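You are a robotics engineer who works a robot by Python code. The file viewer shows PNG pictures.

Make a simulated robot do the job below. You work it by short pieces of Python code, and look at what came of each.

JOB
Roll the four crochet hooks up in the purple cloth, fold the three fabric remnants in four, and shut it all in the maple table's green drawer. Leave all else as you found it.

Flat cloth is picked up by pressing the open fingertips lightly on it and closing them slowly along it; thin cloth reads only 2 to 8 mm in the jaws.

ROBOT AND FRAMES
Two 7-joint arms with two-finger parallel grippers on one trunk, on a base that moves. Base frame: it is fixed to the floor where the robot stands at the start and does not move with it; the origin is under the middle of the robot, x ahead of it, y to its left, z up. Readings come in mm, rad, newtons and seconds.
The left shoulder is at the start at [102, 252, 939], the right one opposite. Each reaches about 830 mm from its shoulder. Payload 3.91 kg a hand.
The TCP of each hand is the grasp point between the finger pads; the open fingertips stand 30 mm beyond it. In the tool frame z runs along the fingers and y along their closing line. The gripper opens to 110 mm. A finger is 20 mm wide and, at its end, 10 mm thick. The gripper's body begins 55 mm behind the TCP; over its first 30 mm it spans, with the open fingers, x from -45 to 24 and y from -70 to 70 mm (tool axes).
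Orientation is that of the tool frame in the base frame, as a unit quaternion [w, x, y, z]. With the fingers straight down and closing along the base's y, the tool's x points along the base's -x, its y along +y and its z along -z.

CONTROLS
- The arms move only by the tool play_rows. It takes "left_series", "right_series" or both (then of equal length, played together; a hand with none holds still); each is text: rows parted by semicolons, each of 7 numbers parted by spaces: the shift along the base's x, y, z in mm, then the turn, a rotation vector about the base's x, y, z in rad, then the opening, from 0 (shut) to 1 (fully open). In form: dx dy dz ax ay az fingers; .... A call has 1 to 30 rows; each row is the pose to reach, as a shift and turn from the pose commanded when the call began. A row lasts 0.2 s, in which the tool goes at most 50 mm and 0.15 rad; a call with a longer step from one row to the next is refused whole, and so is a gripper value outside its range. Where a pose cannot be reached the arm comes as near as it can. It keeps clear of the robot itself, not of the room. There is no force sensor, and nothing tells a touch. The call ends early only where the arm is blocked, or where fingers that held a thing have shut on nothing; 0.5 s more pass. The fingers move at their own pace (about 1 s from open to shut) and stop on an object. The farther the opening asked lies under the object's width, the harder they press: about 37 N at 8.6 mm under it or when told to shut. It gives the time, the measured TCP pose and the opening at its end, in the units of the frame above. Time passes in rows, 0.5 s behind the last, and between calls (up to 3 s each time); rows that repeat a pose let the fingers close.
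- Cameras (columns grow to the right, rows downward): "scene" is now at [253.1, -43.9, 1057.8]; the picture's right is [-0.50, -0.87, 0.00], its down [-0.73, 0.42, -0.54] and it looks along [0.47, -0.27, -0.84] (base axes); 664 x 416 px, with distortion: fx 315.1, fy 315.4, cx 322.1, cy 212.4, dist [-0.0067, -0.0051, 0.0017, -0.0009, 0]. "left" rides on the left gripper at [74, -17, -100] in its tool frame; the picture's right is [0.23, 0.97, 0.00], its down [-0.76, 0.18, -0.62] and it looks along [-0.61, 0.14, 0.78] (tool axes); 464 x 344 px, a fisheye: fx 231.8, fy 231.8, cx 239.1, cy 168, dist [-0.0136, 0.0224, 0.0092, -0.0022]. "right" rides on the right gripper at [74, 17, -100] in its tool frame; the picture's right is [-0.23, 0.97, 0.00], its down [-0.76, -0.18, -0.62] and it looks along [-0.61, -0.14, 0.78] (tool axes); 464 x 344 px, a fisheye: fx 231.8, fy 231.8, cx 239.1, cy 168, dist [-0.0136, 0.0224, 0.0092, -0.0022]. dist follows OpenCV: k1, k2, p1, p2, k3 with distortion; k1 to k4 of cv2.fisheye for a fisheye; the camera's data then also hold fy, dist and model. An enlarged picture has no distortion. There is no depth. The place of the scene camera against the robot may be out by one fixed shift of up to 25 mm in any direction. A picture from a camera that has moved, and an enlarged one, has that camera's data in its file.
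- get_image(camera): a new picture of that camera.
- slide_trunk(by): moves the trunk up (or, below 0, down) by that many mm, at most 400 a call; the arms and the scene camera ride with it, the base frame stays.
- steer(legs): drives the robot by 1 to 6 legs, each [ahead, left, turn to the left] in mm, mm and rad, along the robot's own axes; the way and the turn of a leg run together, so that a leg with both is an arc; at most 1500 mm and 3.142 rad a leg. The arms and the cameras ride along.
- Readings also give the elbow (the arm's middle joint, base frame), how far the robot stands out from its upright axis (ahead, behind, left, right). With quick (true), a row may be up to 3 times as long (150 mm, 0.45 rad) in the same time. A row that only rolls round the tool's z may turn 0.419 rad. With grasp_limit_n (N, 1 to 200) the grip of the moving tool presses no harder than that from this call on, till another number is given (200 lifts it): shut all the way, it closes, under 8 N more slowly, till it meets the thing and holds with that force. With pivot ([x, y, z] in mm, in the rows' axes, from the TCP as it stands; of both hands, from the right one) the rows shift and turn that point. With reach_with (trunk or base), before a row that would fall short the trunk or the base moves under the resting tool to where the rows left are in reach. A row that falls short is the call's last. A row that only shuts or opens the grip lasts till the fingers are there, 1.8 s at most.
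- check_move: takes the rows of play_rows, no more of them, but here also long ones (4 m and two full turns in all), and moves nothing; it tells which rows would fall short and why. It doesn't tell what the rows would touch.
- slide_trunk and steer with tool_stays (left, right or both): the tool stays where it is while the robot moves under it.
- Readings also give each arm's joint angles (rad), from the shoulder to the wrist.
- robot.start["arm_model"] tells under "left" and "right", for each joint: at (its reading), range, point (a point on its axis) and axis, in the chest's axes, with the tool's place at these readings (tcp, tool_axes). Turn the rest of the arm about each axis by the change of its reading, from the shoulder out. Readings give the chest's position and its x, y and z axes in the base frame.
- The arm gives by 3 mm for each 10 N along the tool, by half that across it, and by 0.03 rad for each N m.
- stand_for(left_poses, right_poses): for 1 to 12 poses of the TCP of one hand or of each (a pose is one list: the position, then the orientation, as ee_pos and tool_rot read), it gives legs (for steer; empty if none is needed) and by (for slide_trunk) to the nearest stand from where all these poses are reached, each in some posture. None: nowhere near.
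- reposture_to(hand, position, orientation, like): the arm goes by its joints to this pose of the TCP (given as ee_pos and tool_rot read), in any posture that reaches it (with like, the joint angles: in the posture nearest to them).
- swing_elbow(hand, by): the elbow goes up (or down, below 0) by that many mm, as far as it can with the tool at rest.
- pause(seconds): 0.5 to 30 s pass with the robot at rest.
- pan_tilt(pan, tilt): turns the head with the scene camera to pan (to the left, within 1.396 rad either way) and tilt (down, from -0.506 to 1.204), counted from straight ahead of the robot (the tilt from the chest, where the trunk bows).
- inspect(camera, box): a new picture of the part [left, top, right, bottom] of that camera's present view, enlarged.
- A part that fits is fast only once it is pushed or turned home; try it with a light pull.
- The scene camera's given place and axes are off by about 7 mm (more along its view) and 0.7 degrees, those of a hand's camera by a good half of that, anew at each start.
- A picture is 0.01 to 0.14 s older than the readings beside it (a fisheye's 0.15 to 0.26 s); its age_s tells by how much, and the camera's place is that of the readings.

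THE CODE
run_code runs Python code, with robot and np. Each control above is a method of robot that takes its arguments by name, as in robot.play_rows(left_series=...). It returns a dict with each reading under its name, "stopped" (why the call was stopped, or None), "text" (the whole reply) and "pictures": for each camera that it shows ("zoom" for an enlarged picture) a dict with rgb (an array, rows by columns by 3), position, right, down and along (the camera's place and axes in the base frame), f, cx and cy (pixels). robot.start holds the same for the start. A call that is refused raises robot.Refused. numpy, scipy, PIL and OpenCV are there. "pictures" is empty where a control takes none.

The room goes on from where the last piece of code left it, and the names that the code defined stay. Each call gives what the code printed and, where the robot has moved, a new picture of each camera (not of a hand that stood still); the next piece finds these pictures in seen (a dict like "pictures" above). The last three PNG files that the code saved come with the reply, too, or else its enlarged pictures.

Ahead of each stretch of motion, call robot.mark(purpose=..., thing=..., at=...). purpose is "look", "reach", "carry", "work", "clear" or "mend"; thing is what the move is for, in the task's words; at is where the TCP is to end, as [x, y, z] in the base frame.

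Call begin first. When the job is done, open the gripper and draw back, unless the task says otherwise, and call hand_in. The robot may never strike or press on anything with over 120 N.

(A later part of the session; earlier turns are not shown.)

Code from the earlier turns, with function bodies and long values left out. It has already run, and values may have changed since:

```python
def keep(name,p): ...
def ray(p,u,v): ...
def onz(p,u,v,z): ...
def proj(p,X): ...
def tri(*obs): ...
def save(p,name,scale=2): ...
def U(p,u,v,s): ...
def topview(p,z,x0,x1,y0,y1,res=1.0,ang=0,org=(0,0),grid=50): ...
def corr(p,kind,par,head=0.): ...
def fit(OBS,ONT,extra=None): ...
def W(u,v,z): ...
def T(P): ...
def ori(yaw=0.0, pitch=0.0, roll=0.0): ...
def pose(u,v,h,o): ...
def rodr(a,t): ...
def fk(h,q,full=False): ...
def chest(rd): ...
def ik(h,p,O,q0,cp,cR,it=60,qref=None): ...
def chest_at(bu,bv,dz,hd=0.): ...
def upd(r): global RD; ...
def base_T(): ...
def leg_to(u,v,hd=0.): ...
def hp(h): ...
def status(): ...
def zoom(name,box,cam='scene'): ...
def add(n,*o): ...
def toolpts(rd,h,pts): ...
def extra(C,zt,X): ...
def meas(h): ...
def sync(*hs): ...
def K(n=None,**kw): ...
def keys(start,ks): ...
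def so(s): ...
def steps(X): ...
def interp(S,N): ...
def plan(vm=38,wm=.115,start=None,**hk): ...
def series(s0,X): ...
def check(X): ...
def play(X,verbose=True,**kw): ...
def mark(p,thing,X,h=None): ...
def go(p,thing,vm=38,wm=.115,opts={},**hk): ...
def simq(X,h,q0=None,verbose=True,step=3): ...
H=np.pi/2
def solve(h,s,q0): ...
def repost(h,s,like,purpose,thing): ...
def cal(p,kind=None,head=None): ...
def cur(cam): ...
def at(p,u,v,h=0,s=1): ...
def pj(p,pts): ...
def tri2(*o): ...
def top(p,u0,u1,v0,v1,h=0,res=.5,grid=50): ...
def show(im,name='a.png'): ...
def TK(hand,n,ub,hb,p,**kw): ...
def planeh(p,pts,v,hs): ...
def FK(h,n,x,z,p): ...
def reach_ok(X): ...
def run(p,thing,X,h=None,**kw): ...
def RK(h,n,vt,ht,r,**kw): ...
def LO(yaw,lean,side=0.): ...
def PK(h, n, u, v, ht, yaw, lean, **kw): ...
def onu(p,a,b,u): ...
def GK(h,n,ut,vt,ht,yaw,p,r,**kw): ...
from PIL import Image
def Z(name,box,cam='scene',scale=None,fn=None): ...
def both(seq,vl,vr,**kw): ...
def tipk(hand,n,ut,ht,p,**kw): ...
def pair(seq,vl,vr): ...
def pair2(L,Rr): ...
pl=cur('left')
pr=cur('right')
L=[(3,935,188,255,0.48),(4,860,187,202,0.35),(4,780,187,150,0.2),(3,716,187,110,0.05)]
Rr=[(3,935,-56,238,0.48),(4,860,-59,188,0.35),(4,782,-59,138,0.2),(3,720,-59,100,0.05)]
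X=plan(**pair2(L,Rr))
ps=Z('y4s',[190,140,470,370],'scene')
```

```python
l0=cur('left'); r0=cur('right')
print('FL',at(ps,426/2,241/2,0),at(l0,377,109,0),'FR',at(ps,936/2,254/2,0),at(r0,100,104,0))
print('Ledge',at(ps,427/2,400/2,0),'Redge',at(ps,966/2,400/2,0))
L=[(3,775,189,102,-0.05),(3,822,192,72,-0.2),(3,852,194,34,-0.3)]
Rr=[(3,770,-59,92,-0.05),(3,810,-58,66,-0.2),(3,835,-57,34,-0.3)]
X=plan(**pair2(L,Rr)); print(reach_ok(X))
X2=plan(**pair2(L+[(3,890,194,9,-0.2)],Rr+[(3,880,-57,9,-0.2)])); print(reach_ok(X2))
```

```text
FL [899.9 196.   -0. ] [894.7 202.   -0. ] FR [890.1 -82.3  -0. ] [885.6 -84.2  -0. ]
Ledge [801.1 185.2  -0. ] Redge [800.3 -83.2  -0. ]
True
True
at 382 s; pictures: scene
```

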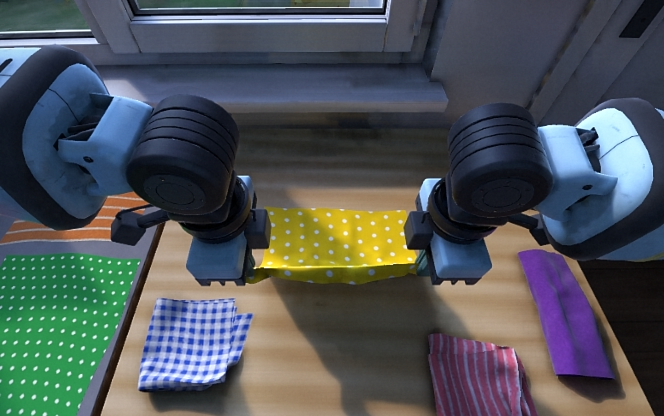

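```python
L=[(3,778,188,104,-0.05),(3,832,189,74,-0.22),(3,868,189,34,-0.35)]
Rr=[(3,772,-62,92,-0.05),(3,816,-65,66,-0.22),(3,846,-66,34,-0.35)]
X=plan(**pair2(L,Rr))
run('work','yellow remnant: first fold',X,'right')
status()
ps=Z('y5s',[190,140,470,370],'scene')
Image.fromarray(ps['rgb']).resize((1328,830),Image.BICUBIC).save('zs.png')
pl=Z('y5l',[110,50,340,230],'left'); pr=Z('y5r',[140,50,350,230],'right')
Image.fromarray(pl['rgb']).resize((928,928),Image.BICUBIC).save('zl.png')
Image.fromarray(pr['rgb']).resize((928,928),Image.BICUBIC).save('zr.png')
```

```text
STOPPED time_s: 383.2
left_ee_pos: [827.7, -152.0, 833.9]
left_tool_rot: [-0.068, 0.832, 0.548, -0.045]
left_grip_width: 0.0
left_joint angles: [1.979, 0.415, -1.717, 1.529, 1.642, -1.457, -0.466]
left_elbow: [816.1, 135.9, 1079.9]
right_ee_pos: [715.0, -378.7, 826.9]
right_tool_rot: [-0.044, -0.548, 0.833, 0.066]
right_grip_width: 2.0
right_joint angles: [1.705, 0.567, -1.361, 1.658, 1.403, -1.681, -0.508]
right_elbow: [480.2, -553.0, 1012.9]
left joints allow a turn about the tool's z of: [2.443, -3.491]
right joints allow a turn about the tool's z of: [3.491, -2.443]
trunk travel left (down, up): [-378.0, 136.0]
robot x, y, heading: [325.6, -37.4, -0.408]
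stands out: [590.0, 300.0, 430.0, 480.0]
chest position: [368.1, -62.3, 1123.7]
chest axes: [[0.8058, -0.3472, -0.4798], [0.3957, 0.9184, 0.0], [0.4406, -0.1898, 0.8774]]
head pan, tilt: [-0.002, 0.949]
stopped in row 6 (left hand): the held thing left the tool; the commanded pose is now the measured one
t 383.2 stopped stopped in row 6 (left hand): the held thing left the tool; the commanded pose is now the measured one base [313.713  94.86    0.   ] chest [368.1, -62.3, 1123.7] out [590.0, 300.0, 430.0, 480.0]
left [820.1 188.9 111.9] yaw,pitch,roll [-1.569 -0.163 -0.001] w 0.0 q [1.979, 0.415, -1.717, 1.529, 1.642, -1.457, -0.466] elb [ 695.  449. 1080.]
right [806.6 -63.9 104.9] yaw,pitch,roll [ 1.572 -0.159 -0.001] w 2.0 q [1.705, 0.567, -1.361, 1.658, 1.403, -1.681, -0.508] elb [ 660. -317. 1013.]
at 384 s; pictures: scene, right, left, zs.png, zl.png, zr.png
```

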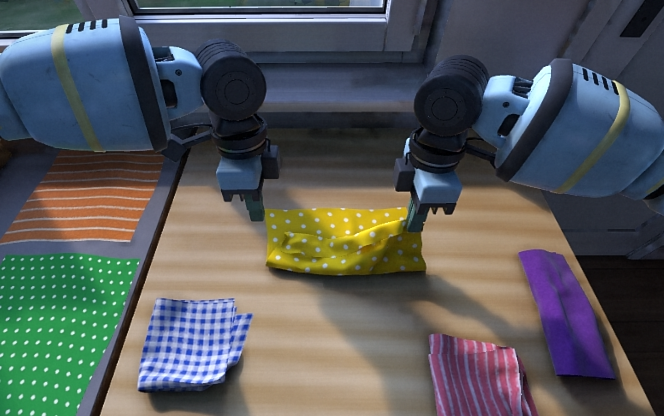

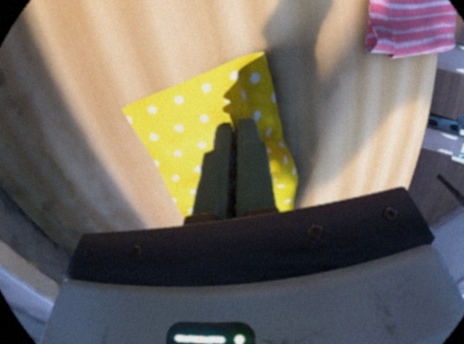

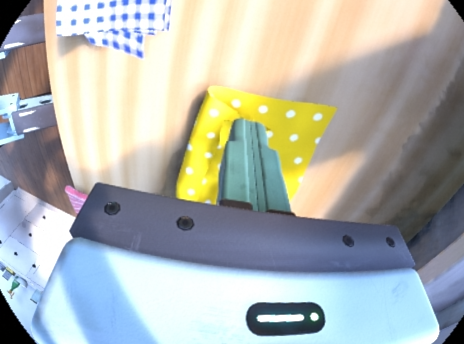

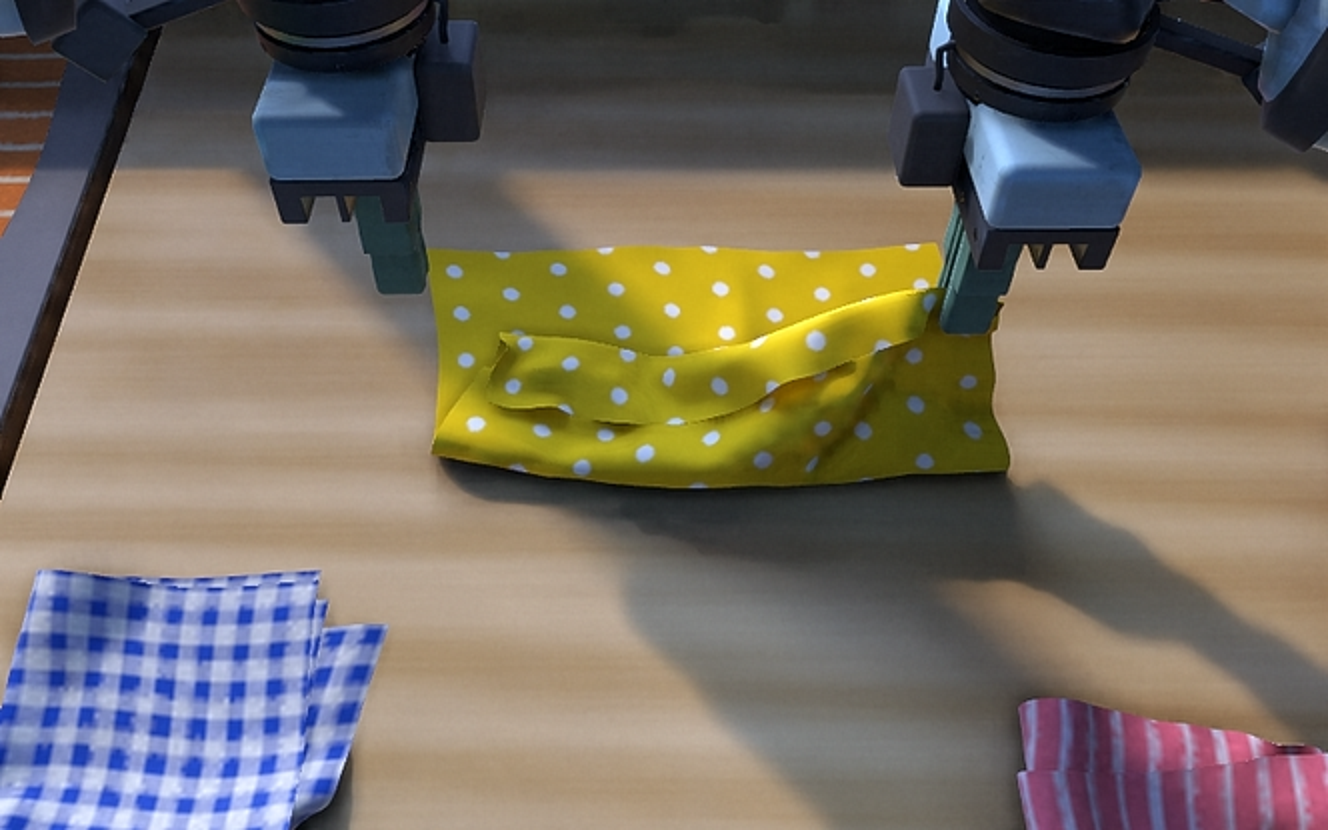

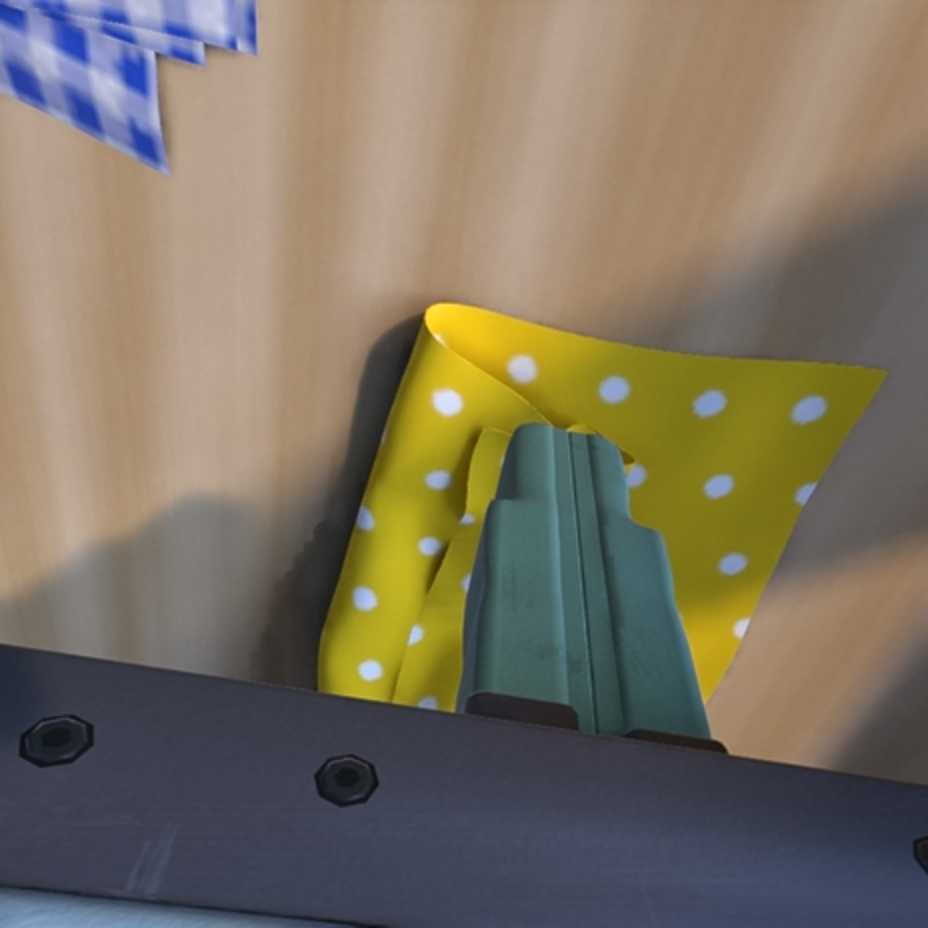

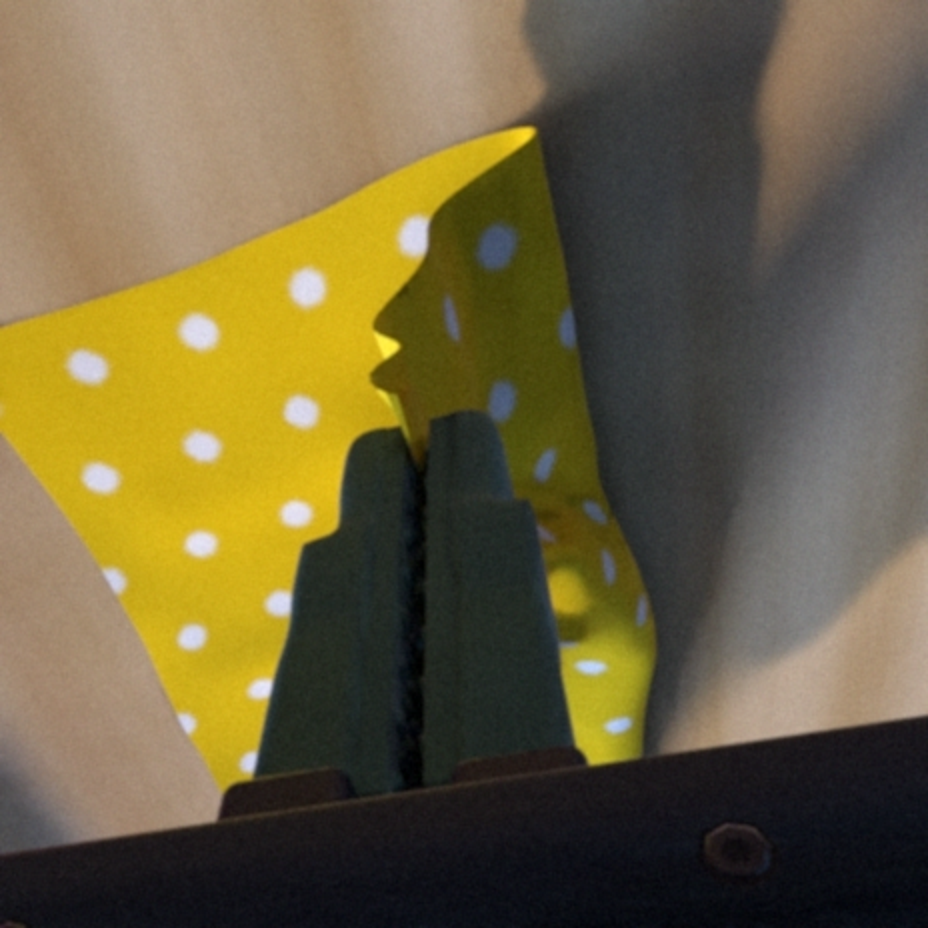

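```python
sync()
ps2=Z('y6s',[258,205,338,285],'scene')
Image.fromarray(ps2['rgb']).resize((1328,830),Image.BICUBIC).save('zs.png')
pl2=Z('y6l',[190,75,300,190],'left')
Image.fromarray(pl2['rgb']).resize((928,928),Image.BICUBIC).save('zl.png')
print('corner',tri2((ps,488/2,403/2),(pl,481/2,429/2)),'hemfold',tri2((ps,500/2,334/2),(pl,635/2,463/2)))
print('FL',at(pl,888/2,371/2,-2),'F1L',at(pl,425/2,318/2,4),'FR',at(ps,936/2,242/2,0),'F1R',at(ps,1009/2,467/2,4),'F1mid',at(ps,700/2,488/2,4))
```

```text
corner (array([794. , 154.5,   7. ]), array([1.6, 1.6])) hemfold (array([841.5, 152.5,  -5. ]), array([1., 1.]))
FL [896.9 202.   -2. ] F1L [771.  182.4   4. ] FR [897.7 -83.1  -0. ] F1R [761.9 -95.5   4. ] F1mid [751.6  51.3   4. ]
at 384 s; pictures: zs.png, zl.png
```

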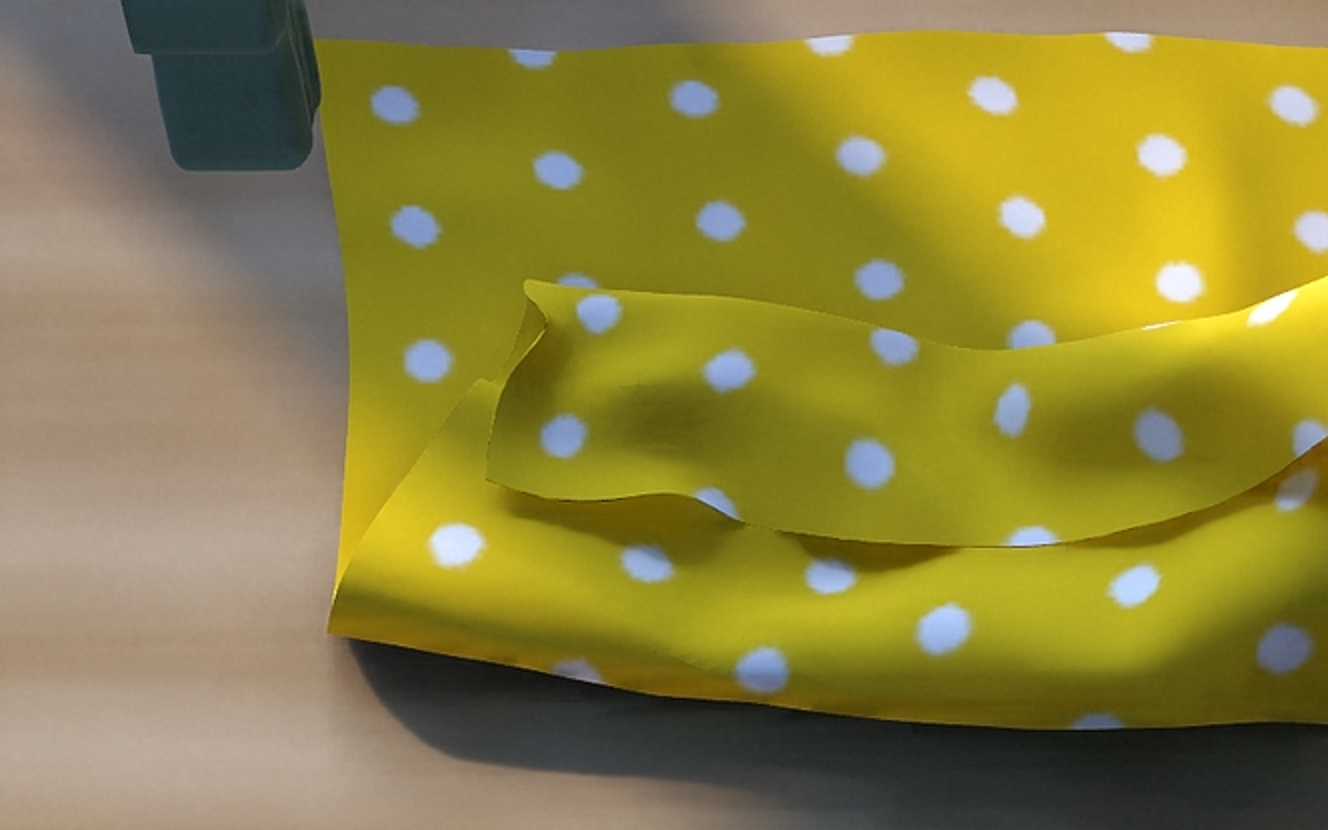

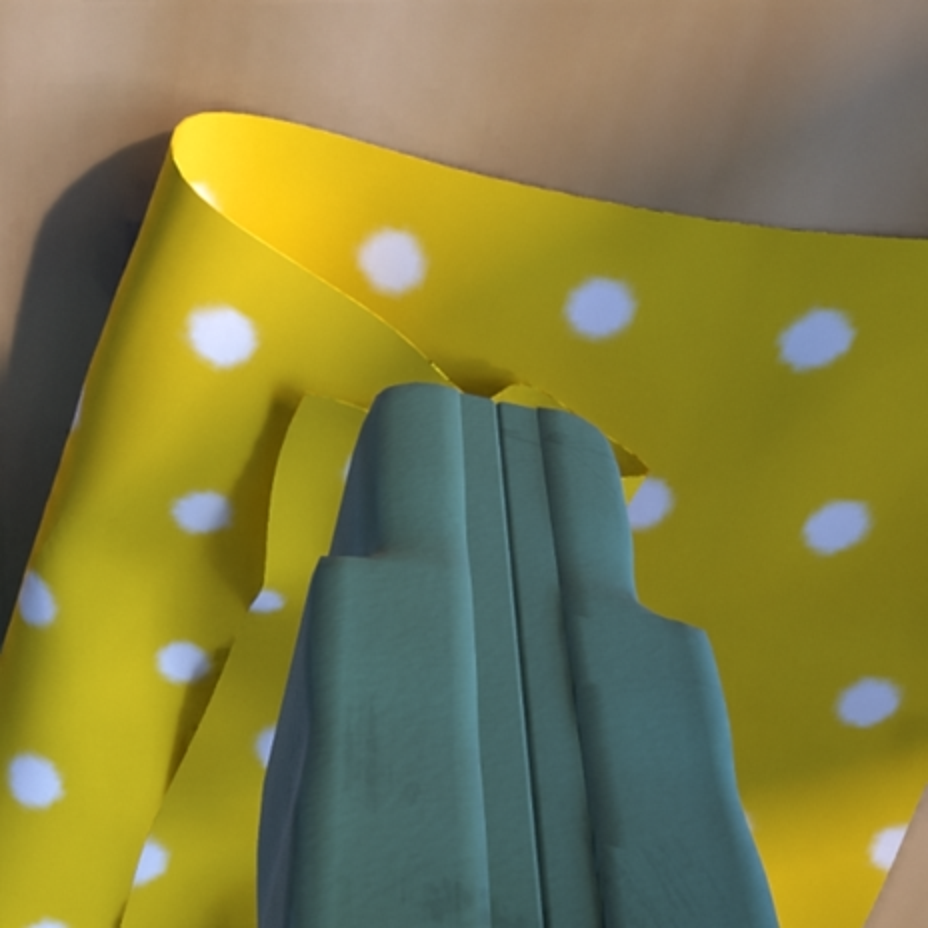

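```python
X=plan(left=[K(5,u=805,v=145,h=56,yaw=-1.62,pitch=-0.1,g=29)])
run('mend','yellow remnant: take the slipped corner again',X,'left')
status()
pl=Z('y7l',[170,50,330,210],'left')
Image.fromarray(pl['rgb']).resize((928,928),Image.BICUBIC).save('zl.png')
```

```text
left n 5 cmd [805. 145.  56.] err [ 0.9  0.3 -0.3] [ 0.001 -0.003  0.004] w 29.2 q [ 1.88  0.31 -1.76  1.51  1.5  -1.36 -0.41]
t 385.0 stopped None base [313.844  94.808   0.   ] chest [368.6, -62.6, 1123.7] out [580.0, 300.0, 400.0, 480.0]
left [805.9 145.3  55.7] yaw,pitch,roll [-1.619 -0.103  0.003] w 29.2 q [1.885, 0.309, -1.758, 1.506, 1.503, -1.358, -0.407] elb [ 700.  415. 1048.]
right [806.9 -63.9 104.6] yaw,pitch,roll [ 1.57  -0.159 -0.001] w 2.0 q [1.705, 0.567, -1.361, 1.658, 1.403, -1.681, -0.506] elb [ 660. -317. 1013.]
at 385 s; pictures: scene, left, zl.png
```

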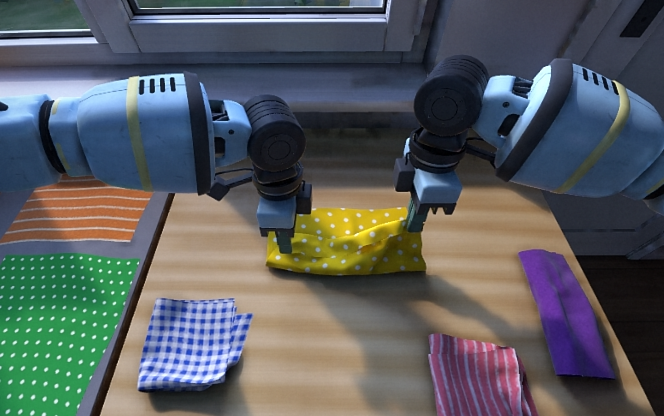

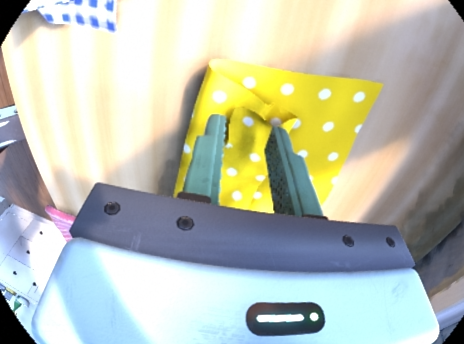

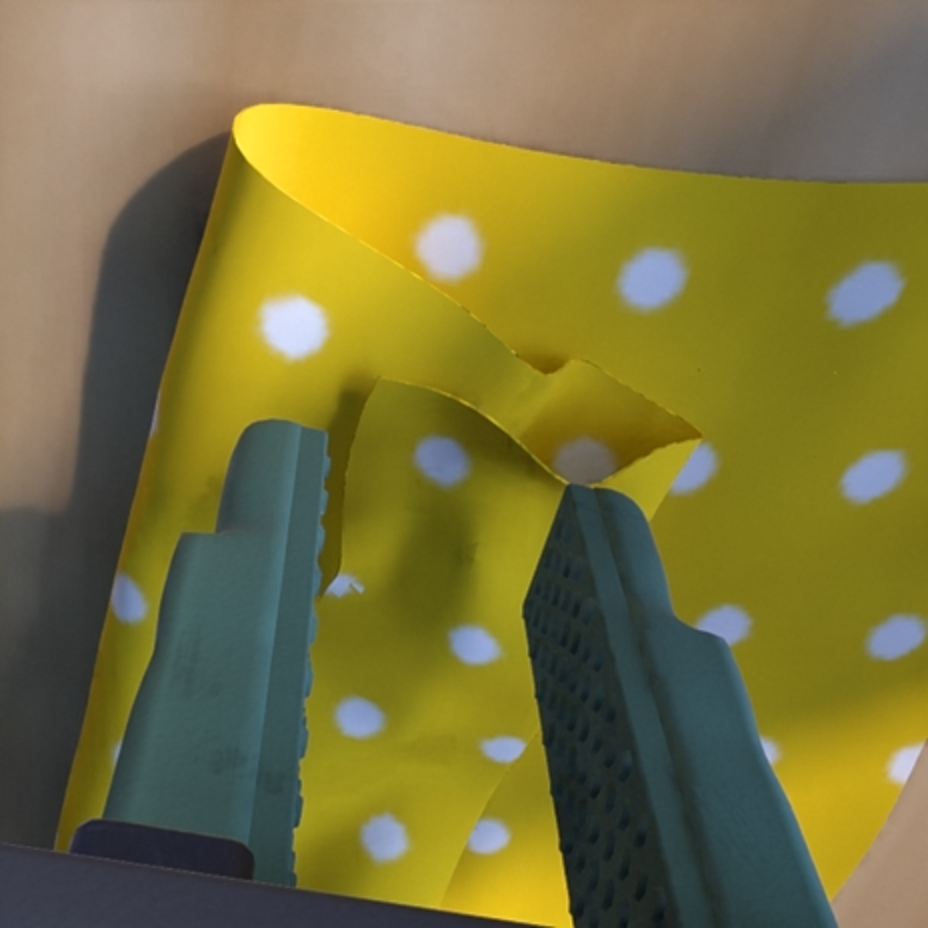

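```python
for n,a,b,c in (('corner',(379,377),(304,394),(487,479)),('fold',(703,436),(650,470),(526,281)),('dot',(441,461),None,(563,436)),('dot_top',(294,327),(222,336),(457,545)),('dot_bot',(448,246),(392,261),(427,361)),('edgedot',(345,585),(268,600),(714,501)),('notch',(570,485),None,(547,323))):
    print(n,tri2((pl,a[0]/2,a[1]/2),(ps2,c[0]/2,c[1]/2)), tri2((pl,a[0]/2,a[1]/2),(pl2,b[0]/2,b[1]/2)) if b else None)
```

```text
corner (array([795.9, 154.9,   6.6]), array([0.8, 0.8])) (array([795.1, 159.1,  13.4]), array([0.9, 0.9]))
fold (array([843.1, 152.2,  -5. ]), array([0.3, 0.3])) (array([840.9, 155.6,   0.4]), array([1.1, 1.1]))
dot (array([806.6, 142.9,   2.5]), array([0.6, 0.6])) None
dot_top (array([783.6, 159.1,   6.4]), array([0.8, 0.8])) (array([782.1, 159.7,   4.9]), array([1., 1.]))
dot_bot (array([806.3, 170.8,  18.8]), array([8.6, 8.6])) (array([800.2, 170.2,  -9.1]), array([0.9, 0.9]))
edgedot (array([795.9, 116.5,  -1.1]), array([0.4, 0.4])) (array([796.3, 131.4,  19.9]), array([0.9, 0.9]))
notch (array([825. , 146.4,   9. ]), array([1., 1.])) None
at 385 s; pictures: none, as the robot has not moved
```

```python
X=plan(left=[K(3,u=808,v=144,h=29),K(1),K(4,g=7),K(1,g=0),K(4,u=815,v=156,h=78)])
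run('mend','yellow remnant: take the slipped corner again',X,'left',grasp_limit_n=14)
status()
pl=Z('y8l',[130,30,350,210],'left')
Image.fromarray(pl['rgb']).resize((928,928),Image.BICUBIC).save('zl.png')
ps=Z('y8s',[240,170,450,300],'scene')
Image.fromarray(ps['rgb']).resize((1328,830),Image.BICUBIC).save('zs.png')
```

```text
left n 13 cmd [815. 156.  78.] err [-0.1  0.  -0.4] [ 0.003 -0.004  0.002] w 0.0 q [ 1.92  0.34 -1.74  1.52  1.54 -1.39 -0.43]
t 394.7 stopped None base [313.753  94.768   0.   ] chest [369.0, -62.6, 1122.7] out [580.0, 300.0, 410.0, 480.0]
left [814.9 156.   77.6] yaw,pitch,roll [-1.617 -0.104  0.001] w 0.0 q [1.925, 0.339, -1.738, 1.518, 1.538, -1.389, -0.433] elb [ 700.  424. 1060.]
right [806.9 -64.  104.5] yaw,pitch,roll [ 1.57  -0.159 -0.001] w 2.0 q [1.707, 0.567, -1.36, 1.66, 1.405, -1.682, -0.506] elb [ 660. -317. 1013.]
at 395 s; pictures: scene, left, zl.png, zs.png
```

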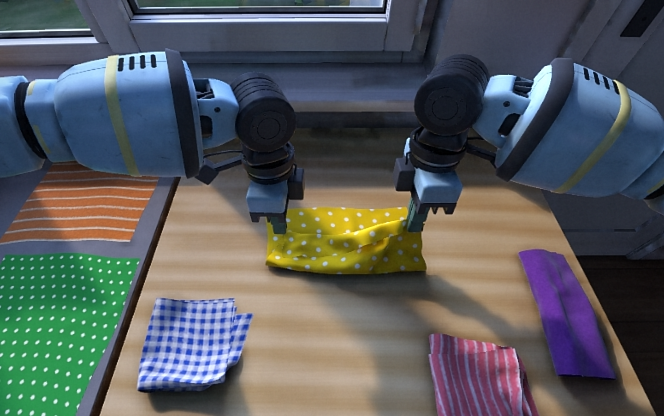

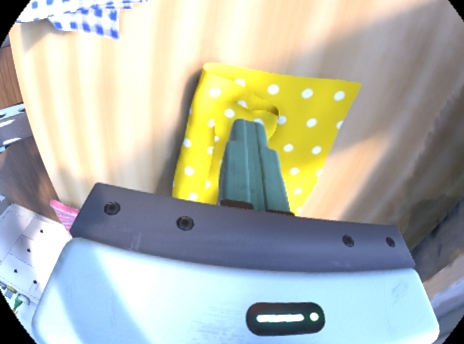

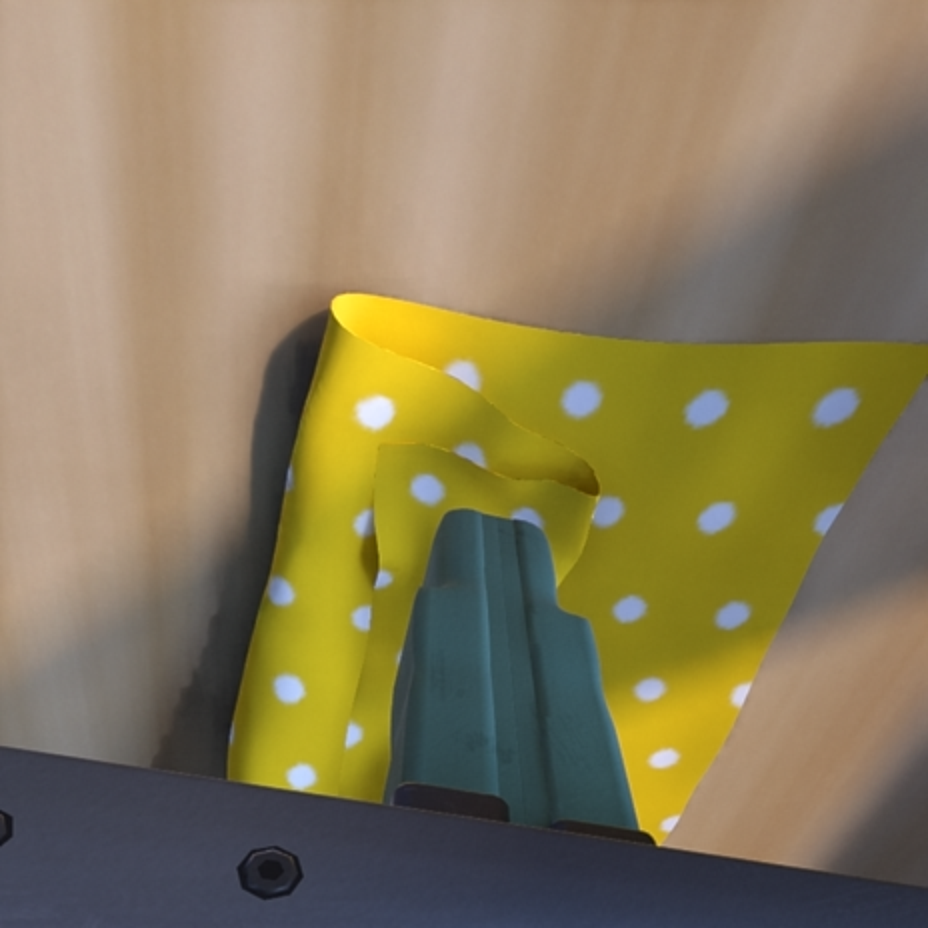

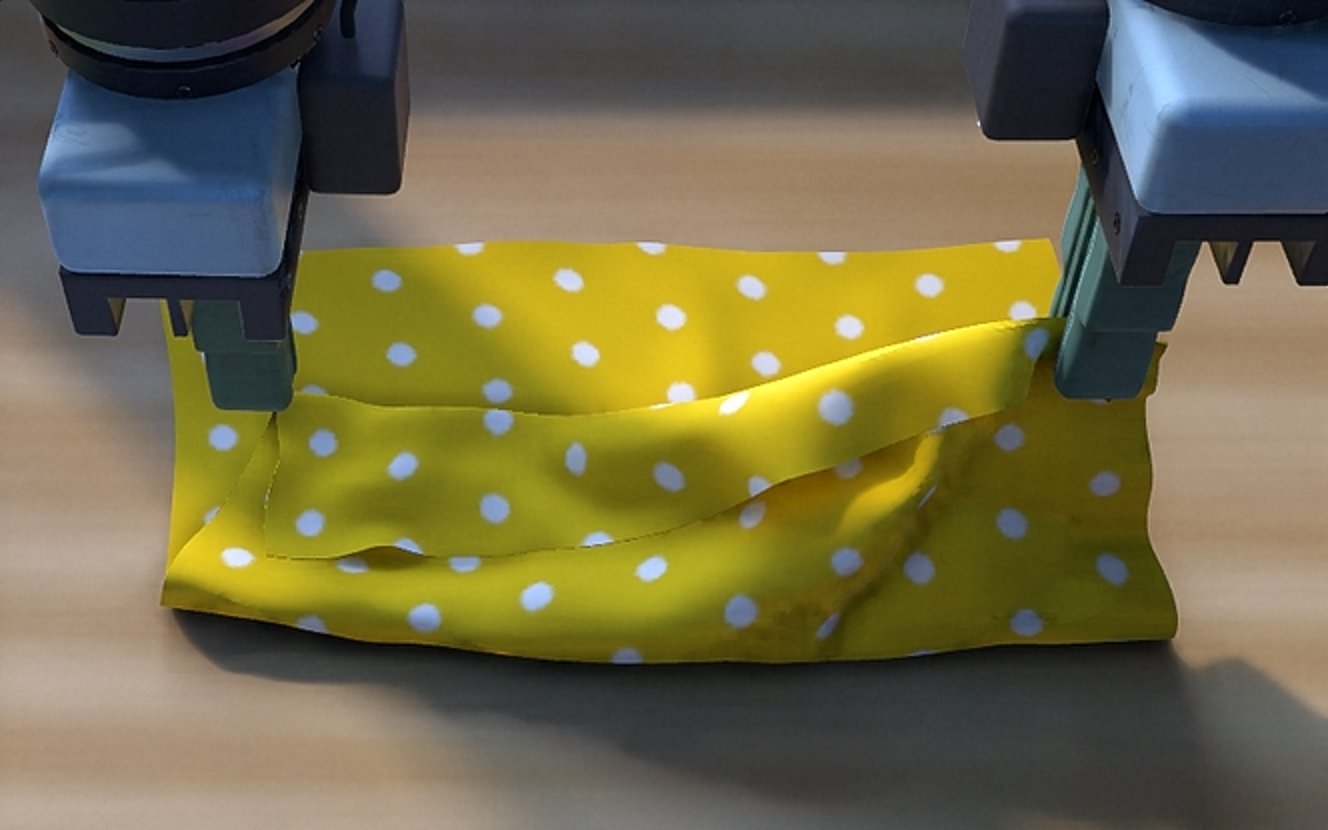

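```python
print(tri2((pl,378/2,446/2),(ps,266/2,556/2)), at(pl,378/2,446/2,2), at(pl,599/2,493/2,0), at(pl,378/2,560/2,3), at(pl,470/2,460/2,2))
```

```text
(array([786.6, 153.3,  -0.1]), array([1.4, 1.4])) [786.  155.3   2. ] [839.9 154.8  -0. ] [789.7 125.6   3. ] [808.  156.8   2. ]
at 395 s; pictures: none, as the robot has not moved
```

```python
X=plan(left=[K(4,u=804.5,v=143,h=42,yaw=-H,pitch=0,g=24),K(2,h=25),K(1),K(4,g=7),K(1,g=0),K(3,u=810,v=150,h=62)])
run('mend','yellow remnant: take the slipped corner again',X,'left',grasp_limit_n=14)
status()
pl=Z('y9l',[130,30,350,210],'left')
Image.fromarray(pl['rgb']).resize((928,928),Image.BICUBIC).save('zl.png')
ps=Z('y9s',[240,170,450,300],'scene')
Image.fromarray(ps['rgb']).resize((1328,830),Image.BICUBIC).save('zs.png')
```

```text
left n 15 cmd [810. 150.  62.] err [0.8 0.3 0.1] [ 0.004 -0.004  0.001] w 2.4 q [ 1.92  0.34 -1.79  1.59  1.42 -1.31 -0.29]
t 399.2 stopped None base [313.753  94.768   0.   ] chest [368.6, -62.6, 1123.6] out [580.0, 300.0, 410.0, 480.0]
left [810.8 150.3  62.1] yaw,pitch,roll [-1.567 -0.004  0.001] w 2.4 q [1.92, 0.342, -1.789, 1.59, 1.421, -1.307, -0.286] elb [ 699.  425. 1059.]
right [806.9 -64.  104.6] yaw,pitch,roll [ 1.57  -0.159 -0.001] w 2.0 q [1.705, 0.567, -1.361, 1.658, 1.403, -1.681, -0.506] elb [ 660. -317. 1013.]
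at 399 s; pictures: scene, left, zl.png, zs.png
```

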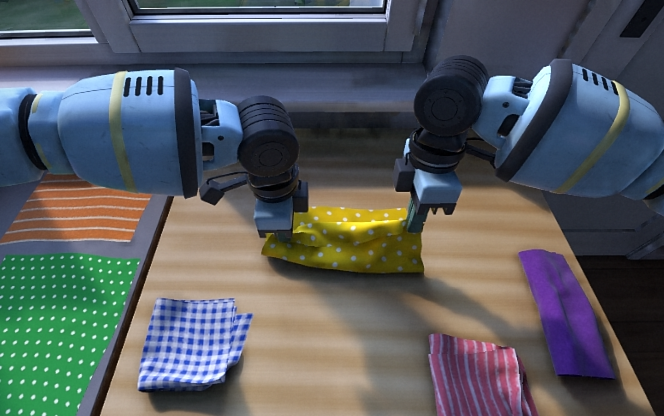

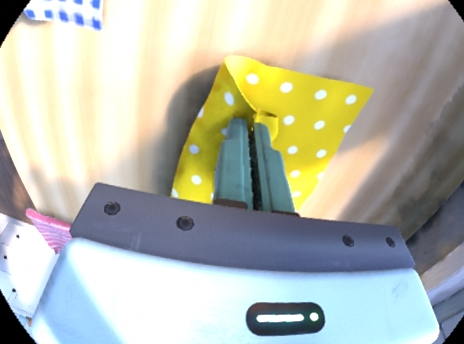

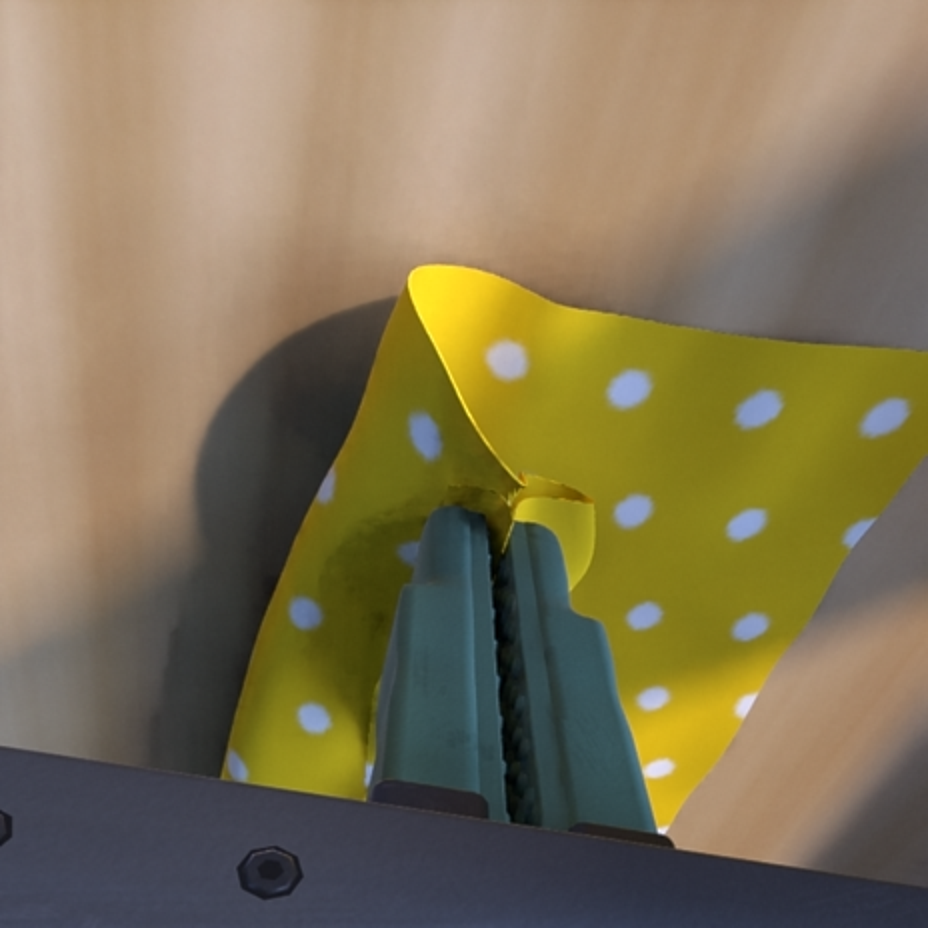

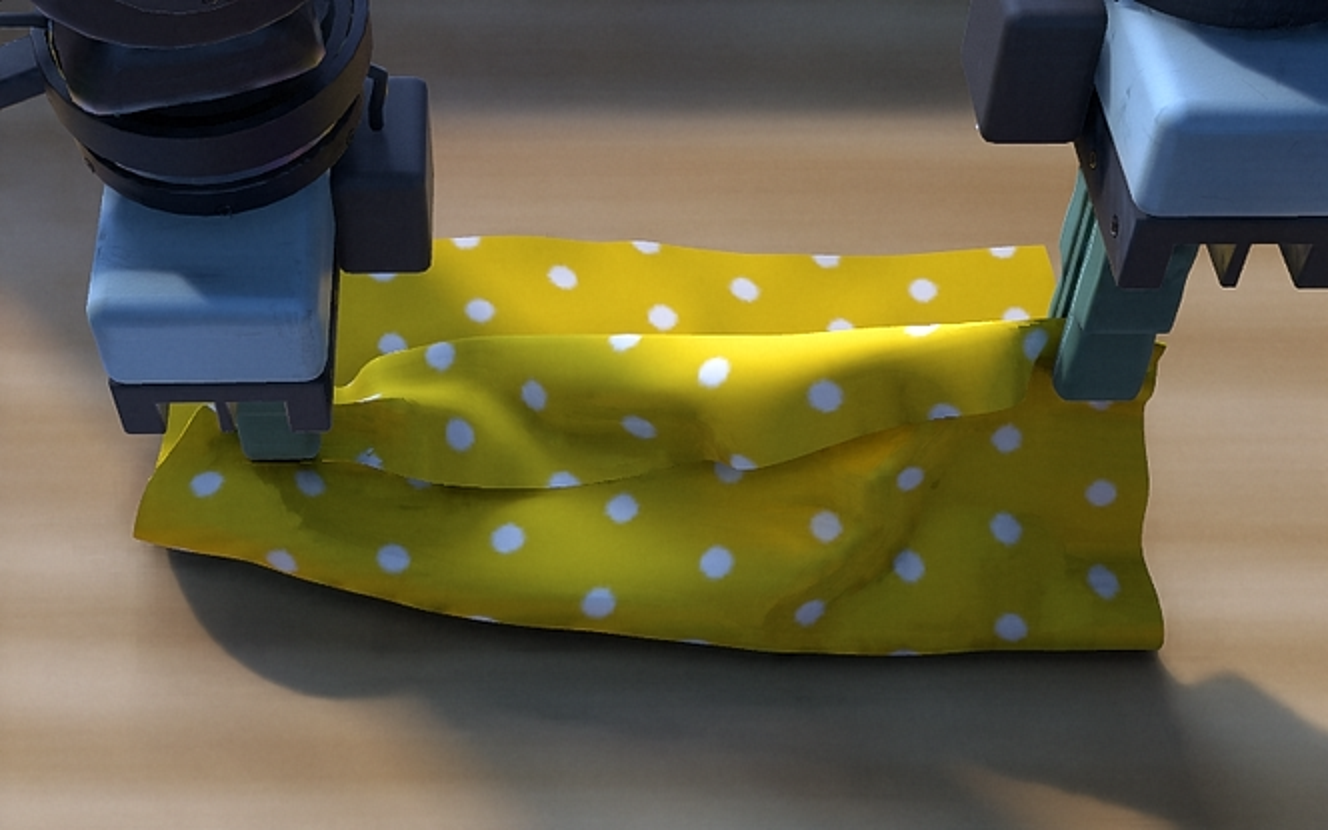

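```python
print('FL',at(cur('left'),374,89,-2),'FR',at(ps,1046/2,246/2,0))
X=plan(left=[K(3,u=800,v=166,h=50),K(3,u=800,v=174,h=30),K(2,h=29,g=16)],
       right=[GK('right',3,825,-66,52,H,-0.28,0),GK('right',3,848,-68,12,H,-0.35,0),K(2)])
run('work','yellow remnant: first fold',X,'left')
status()
pl=Z('y10l',[150,30,390,220],'left')
Image.fromarray(pl['rgb']).resize((928,928),Image.BICUBIC).save('zl.png')
pr=Z('y10r',[130,30,370,220],'right')
Image.fromarray(pr['rgb']).resize((928,928),Image.BICUBIC).save('zr.png')
ps=Z('y10s',[240,170,450,300],'scene')
Image.fromarray(ps['rgb']).resize((1328,830),Image.BICUBIC).save('zs.png')
```

```text
FL [909.1 200.9  -2. ] FR [894.5 -82.4  -0. ]
left n 8 cmd [800. 174.  29.] err [ 0.5  0.1 -0. ] [ 0.002 -0.004 -0.002] w 16.0 q [ 1.86  0.4  -1.82  1.62  1.36 -1.26 -0.29]
right n 8 cmd [858.3 -68.   38.6] err [ 0.3 -0.   0.3] [ 0.001  0.004 -0.004] w 2.0 q [ 1.67  0.35 -1.39  1.1   1.44 -1.69 -0.83]
t 405.7 stopped None base [313.844  94.808   0.   ] chest [368.6, -62.6, 1123.6] out [670.0, 300.0, 430.0, 410.0]
left [800.5 174.1  29. ] yaw,pitch,roll [-1.569 -0.004 -0.002] w 16.0 q [1.864, 0.401, -1.819, 1.623, 1.358, -1.257, -0.29] elb [ 690.  444. 1042.]
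right [858.6 -68.   38.9] yaw,pitch,roll [ 1.572 -0.346 -0.004] w 2.0 q [1.667, 0.353, -1.388, 1.1, 1.443, -1.693, -0.834] elb [ 680. -250.  992.]
at 406 s; pictures: scene, right, left, zl.png, zr.png, zs.png
```

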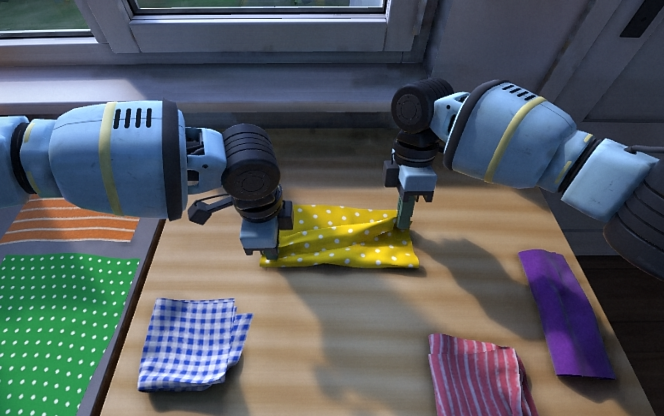

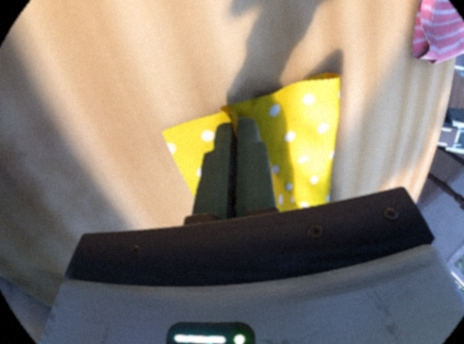

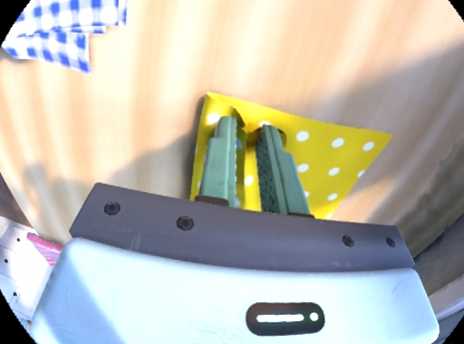

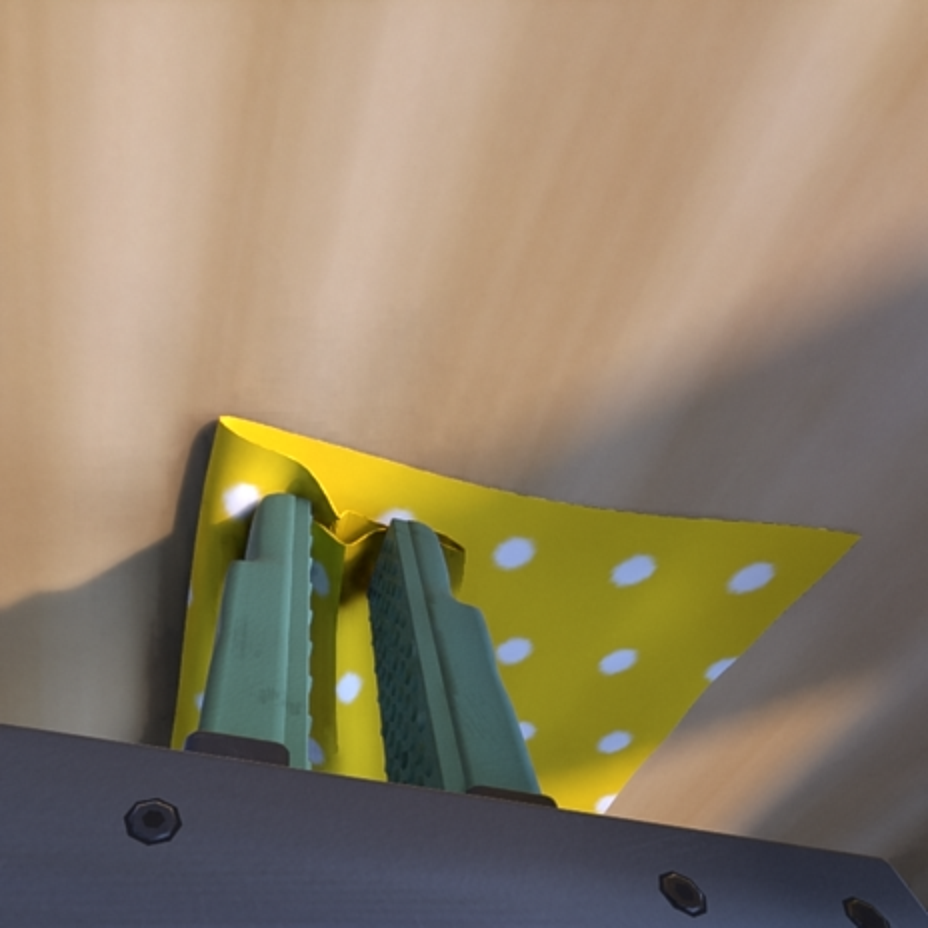

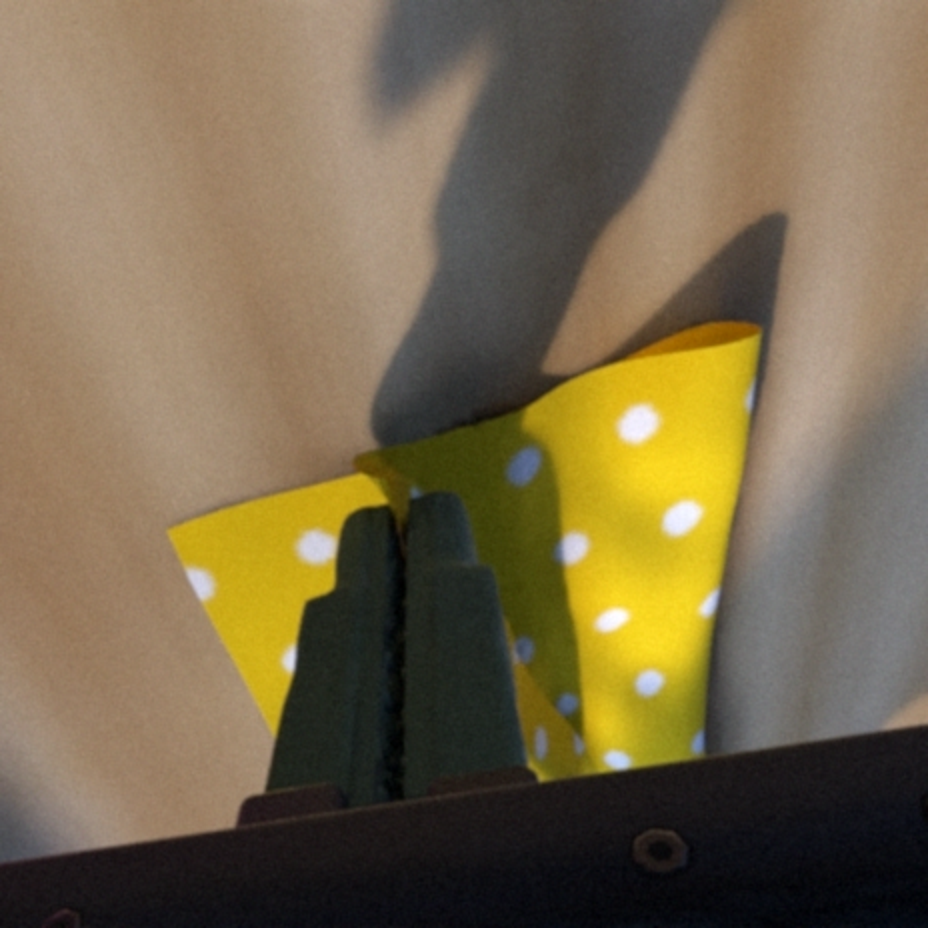

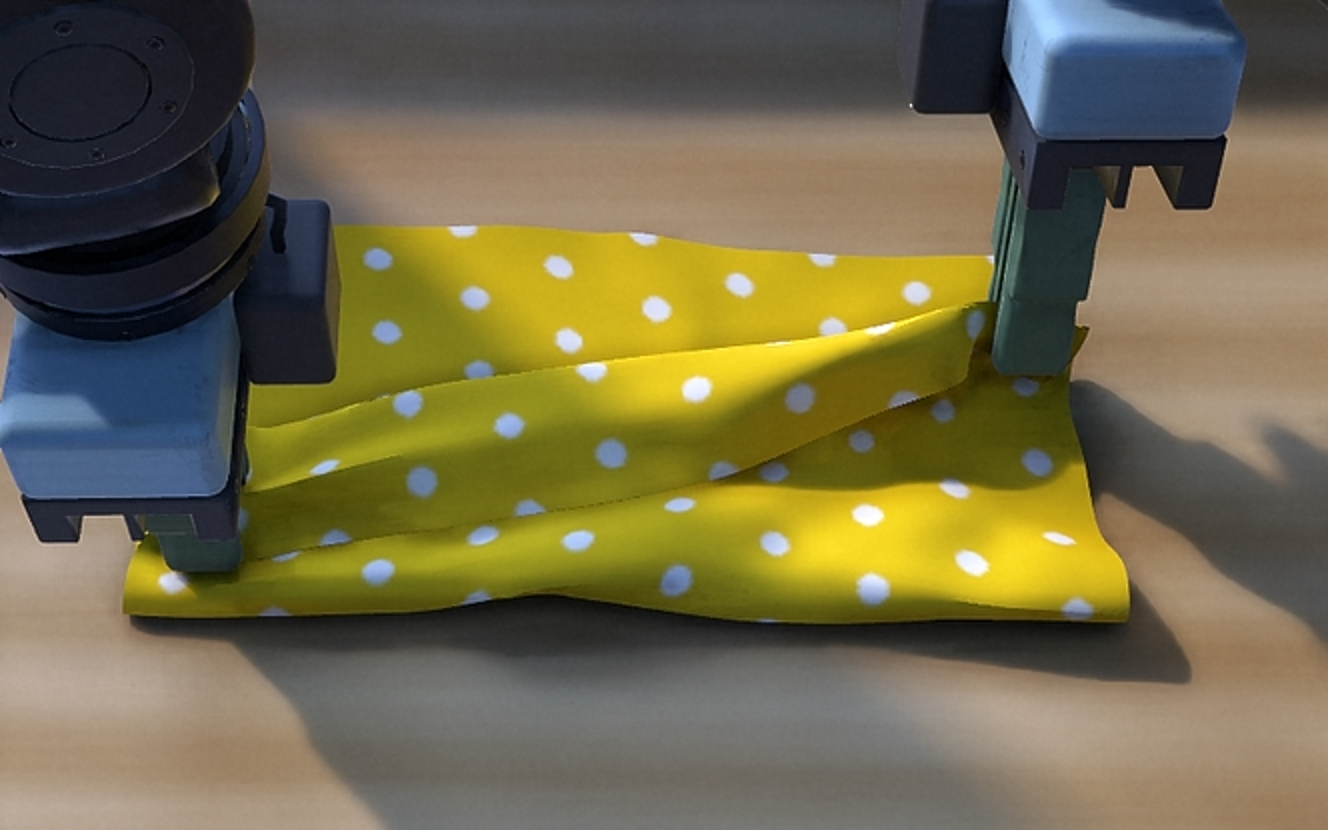

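```python
X=plan(left=[K(1,u=802,h=29,pitch=0.1),K(8,u=903,v=186,h=29,pitch=0.1),K(3,u=905,v=200,h=85,pitch=0.25,g=24)],
       right=[K(3),GK('right',2,850,-68,7,H,-0.2,0,g=14),GK('right',4,900,-67,4.5,H,0.05,0),GK('right',3,900,-75,60,H,0.25,0,g=24)])
run('work','yellow remnant: smooth the top edge open',X,'left')
status()
pl=Z('y11l',[70,30,310,220],'left')
Image.fromarray(pl['rgb']).resize((928,928),Image.BICUBIC).save('zl.png')
pr=Z('y11r',[180,30,420,220],'right')
Image.fromarray(pr['rgb']).resize((928,928),Image.BICUBIC).save('zr.png')
ps=Z('y11s',[240,170,450,300],'scene')
Image.fromarray(ps['rgb']).resize((1328,830),Image.BICUBIC).save('zs.png')
```

```text
left n 18 cmd [905. 200.  85.] err [ 0.2  0.7 -0.6] [-0.    -0.003 -0.003] w 24.0 q [ 1.97  0.41 -1.8   1.48  1.27 -1.18 -0.41]
right n 18 cmd [892.6 -75.   87.5] err [ 0.4  0.5 -0.3] [ 0.003 -0.     0.004] w 23.8 q [ 1.7   0.58 -1.4   1.61  1.05 -1.4  -0.55]
t 409.8 stopped None base [313.753  94.768   0.   ] chest [368.8, -62.5, 1123.6] out [630.0, 300.0, 430.0, 480.0]
left [905.2 200.7  84.4] yaw,pitch,roll [-1.571  0.247 -0.004] w 24.0 q [1.974, 0.414, -1.799, 1.482, 1.267, -1.185, -0.407] elb [ 695.  449. 1076.]
right [893.  -74.5  87.2] yaw,pitch,roll [1.573 0.25  0.004] w 23.8 q [1.7, 0.578, -1.403, 1.606, 1.051, -1.405, -0.546] elb [ 658. -319. 1011.]
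at 410 s; pictures: scene, right, left, zl.png, zr.png, zs.png
```

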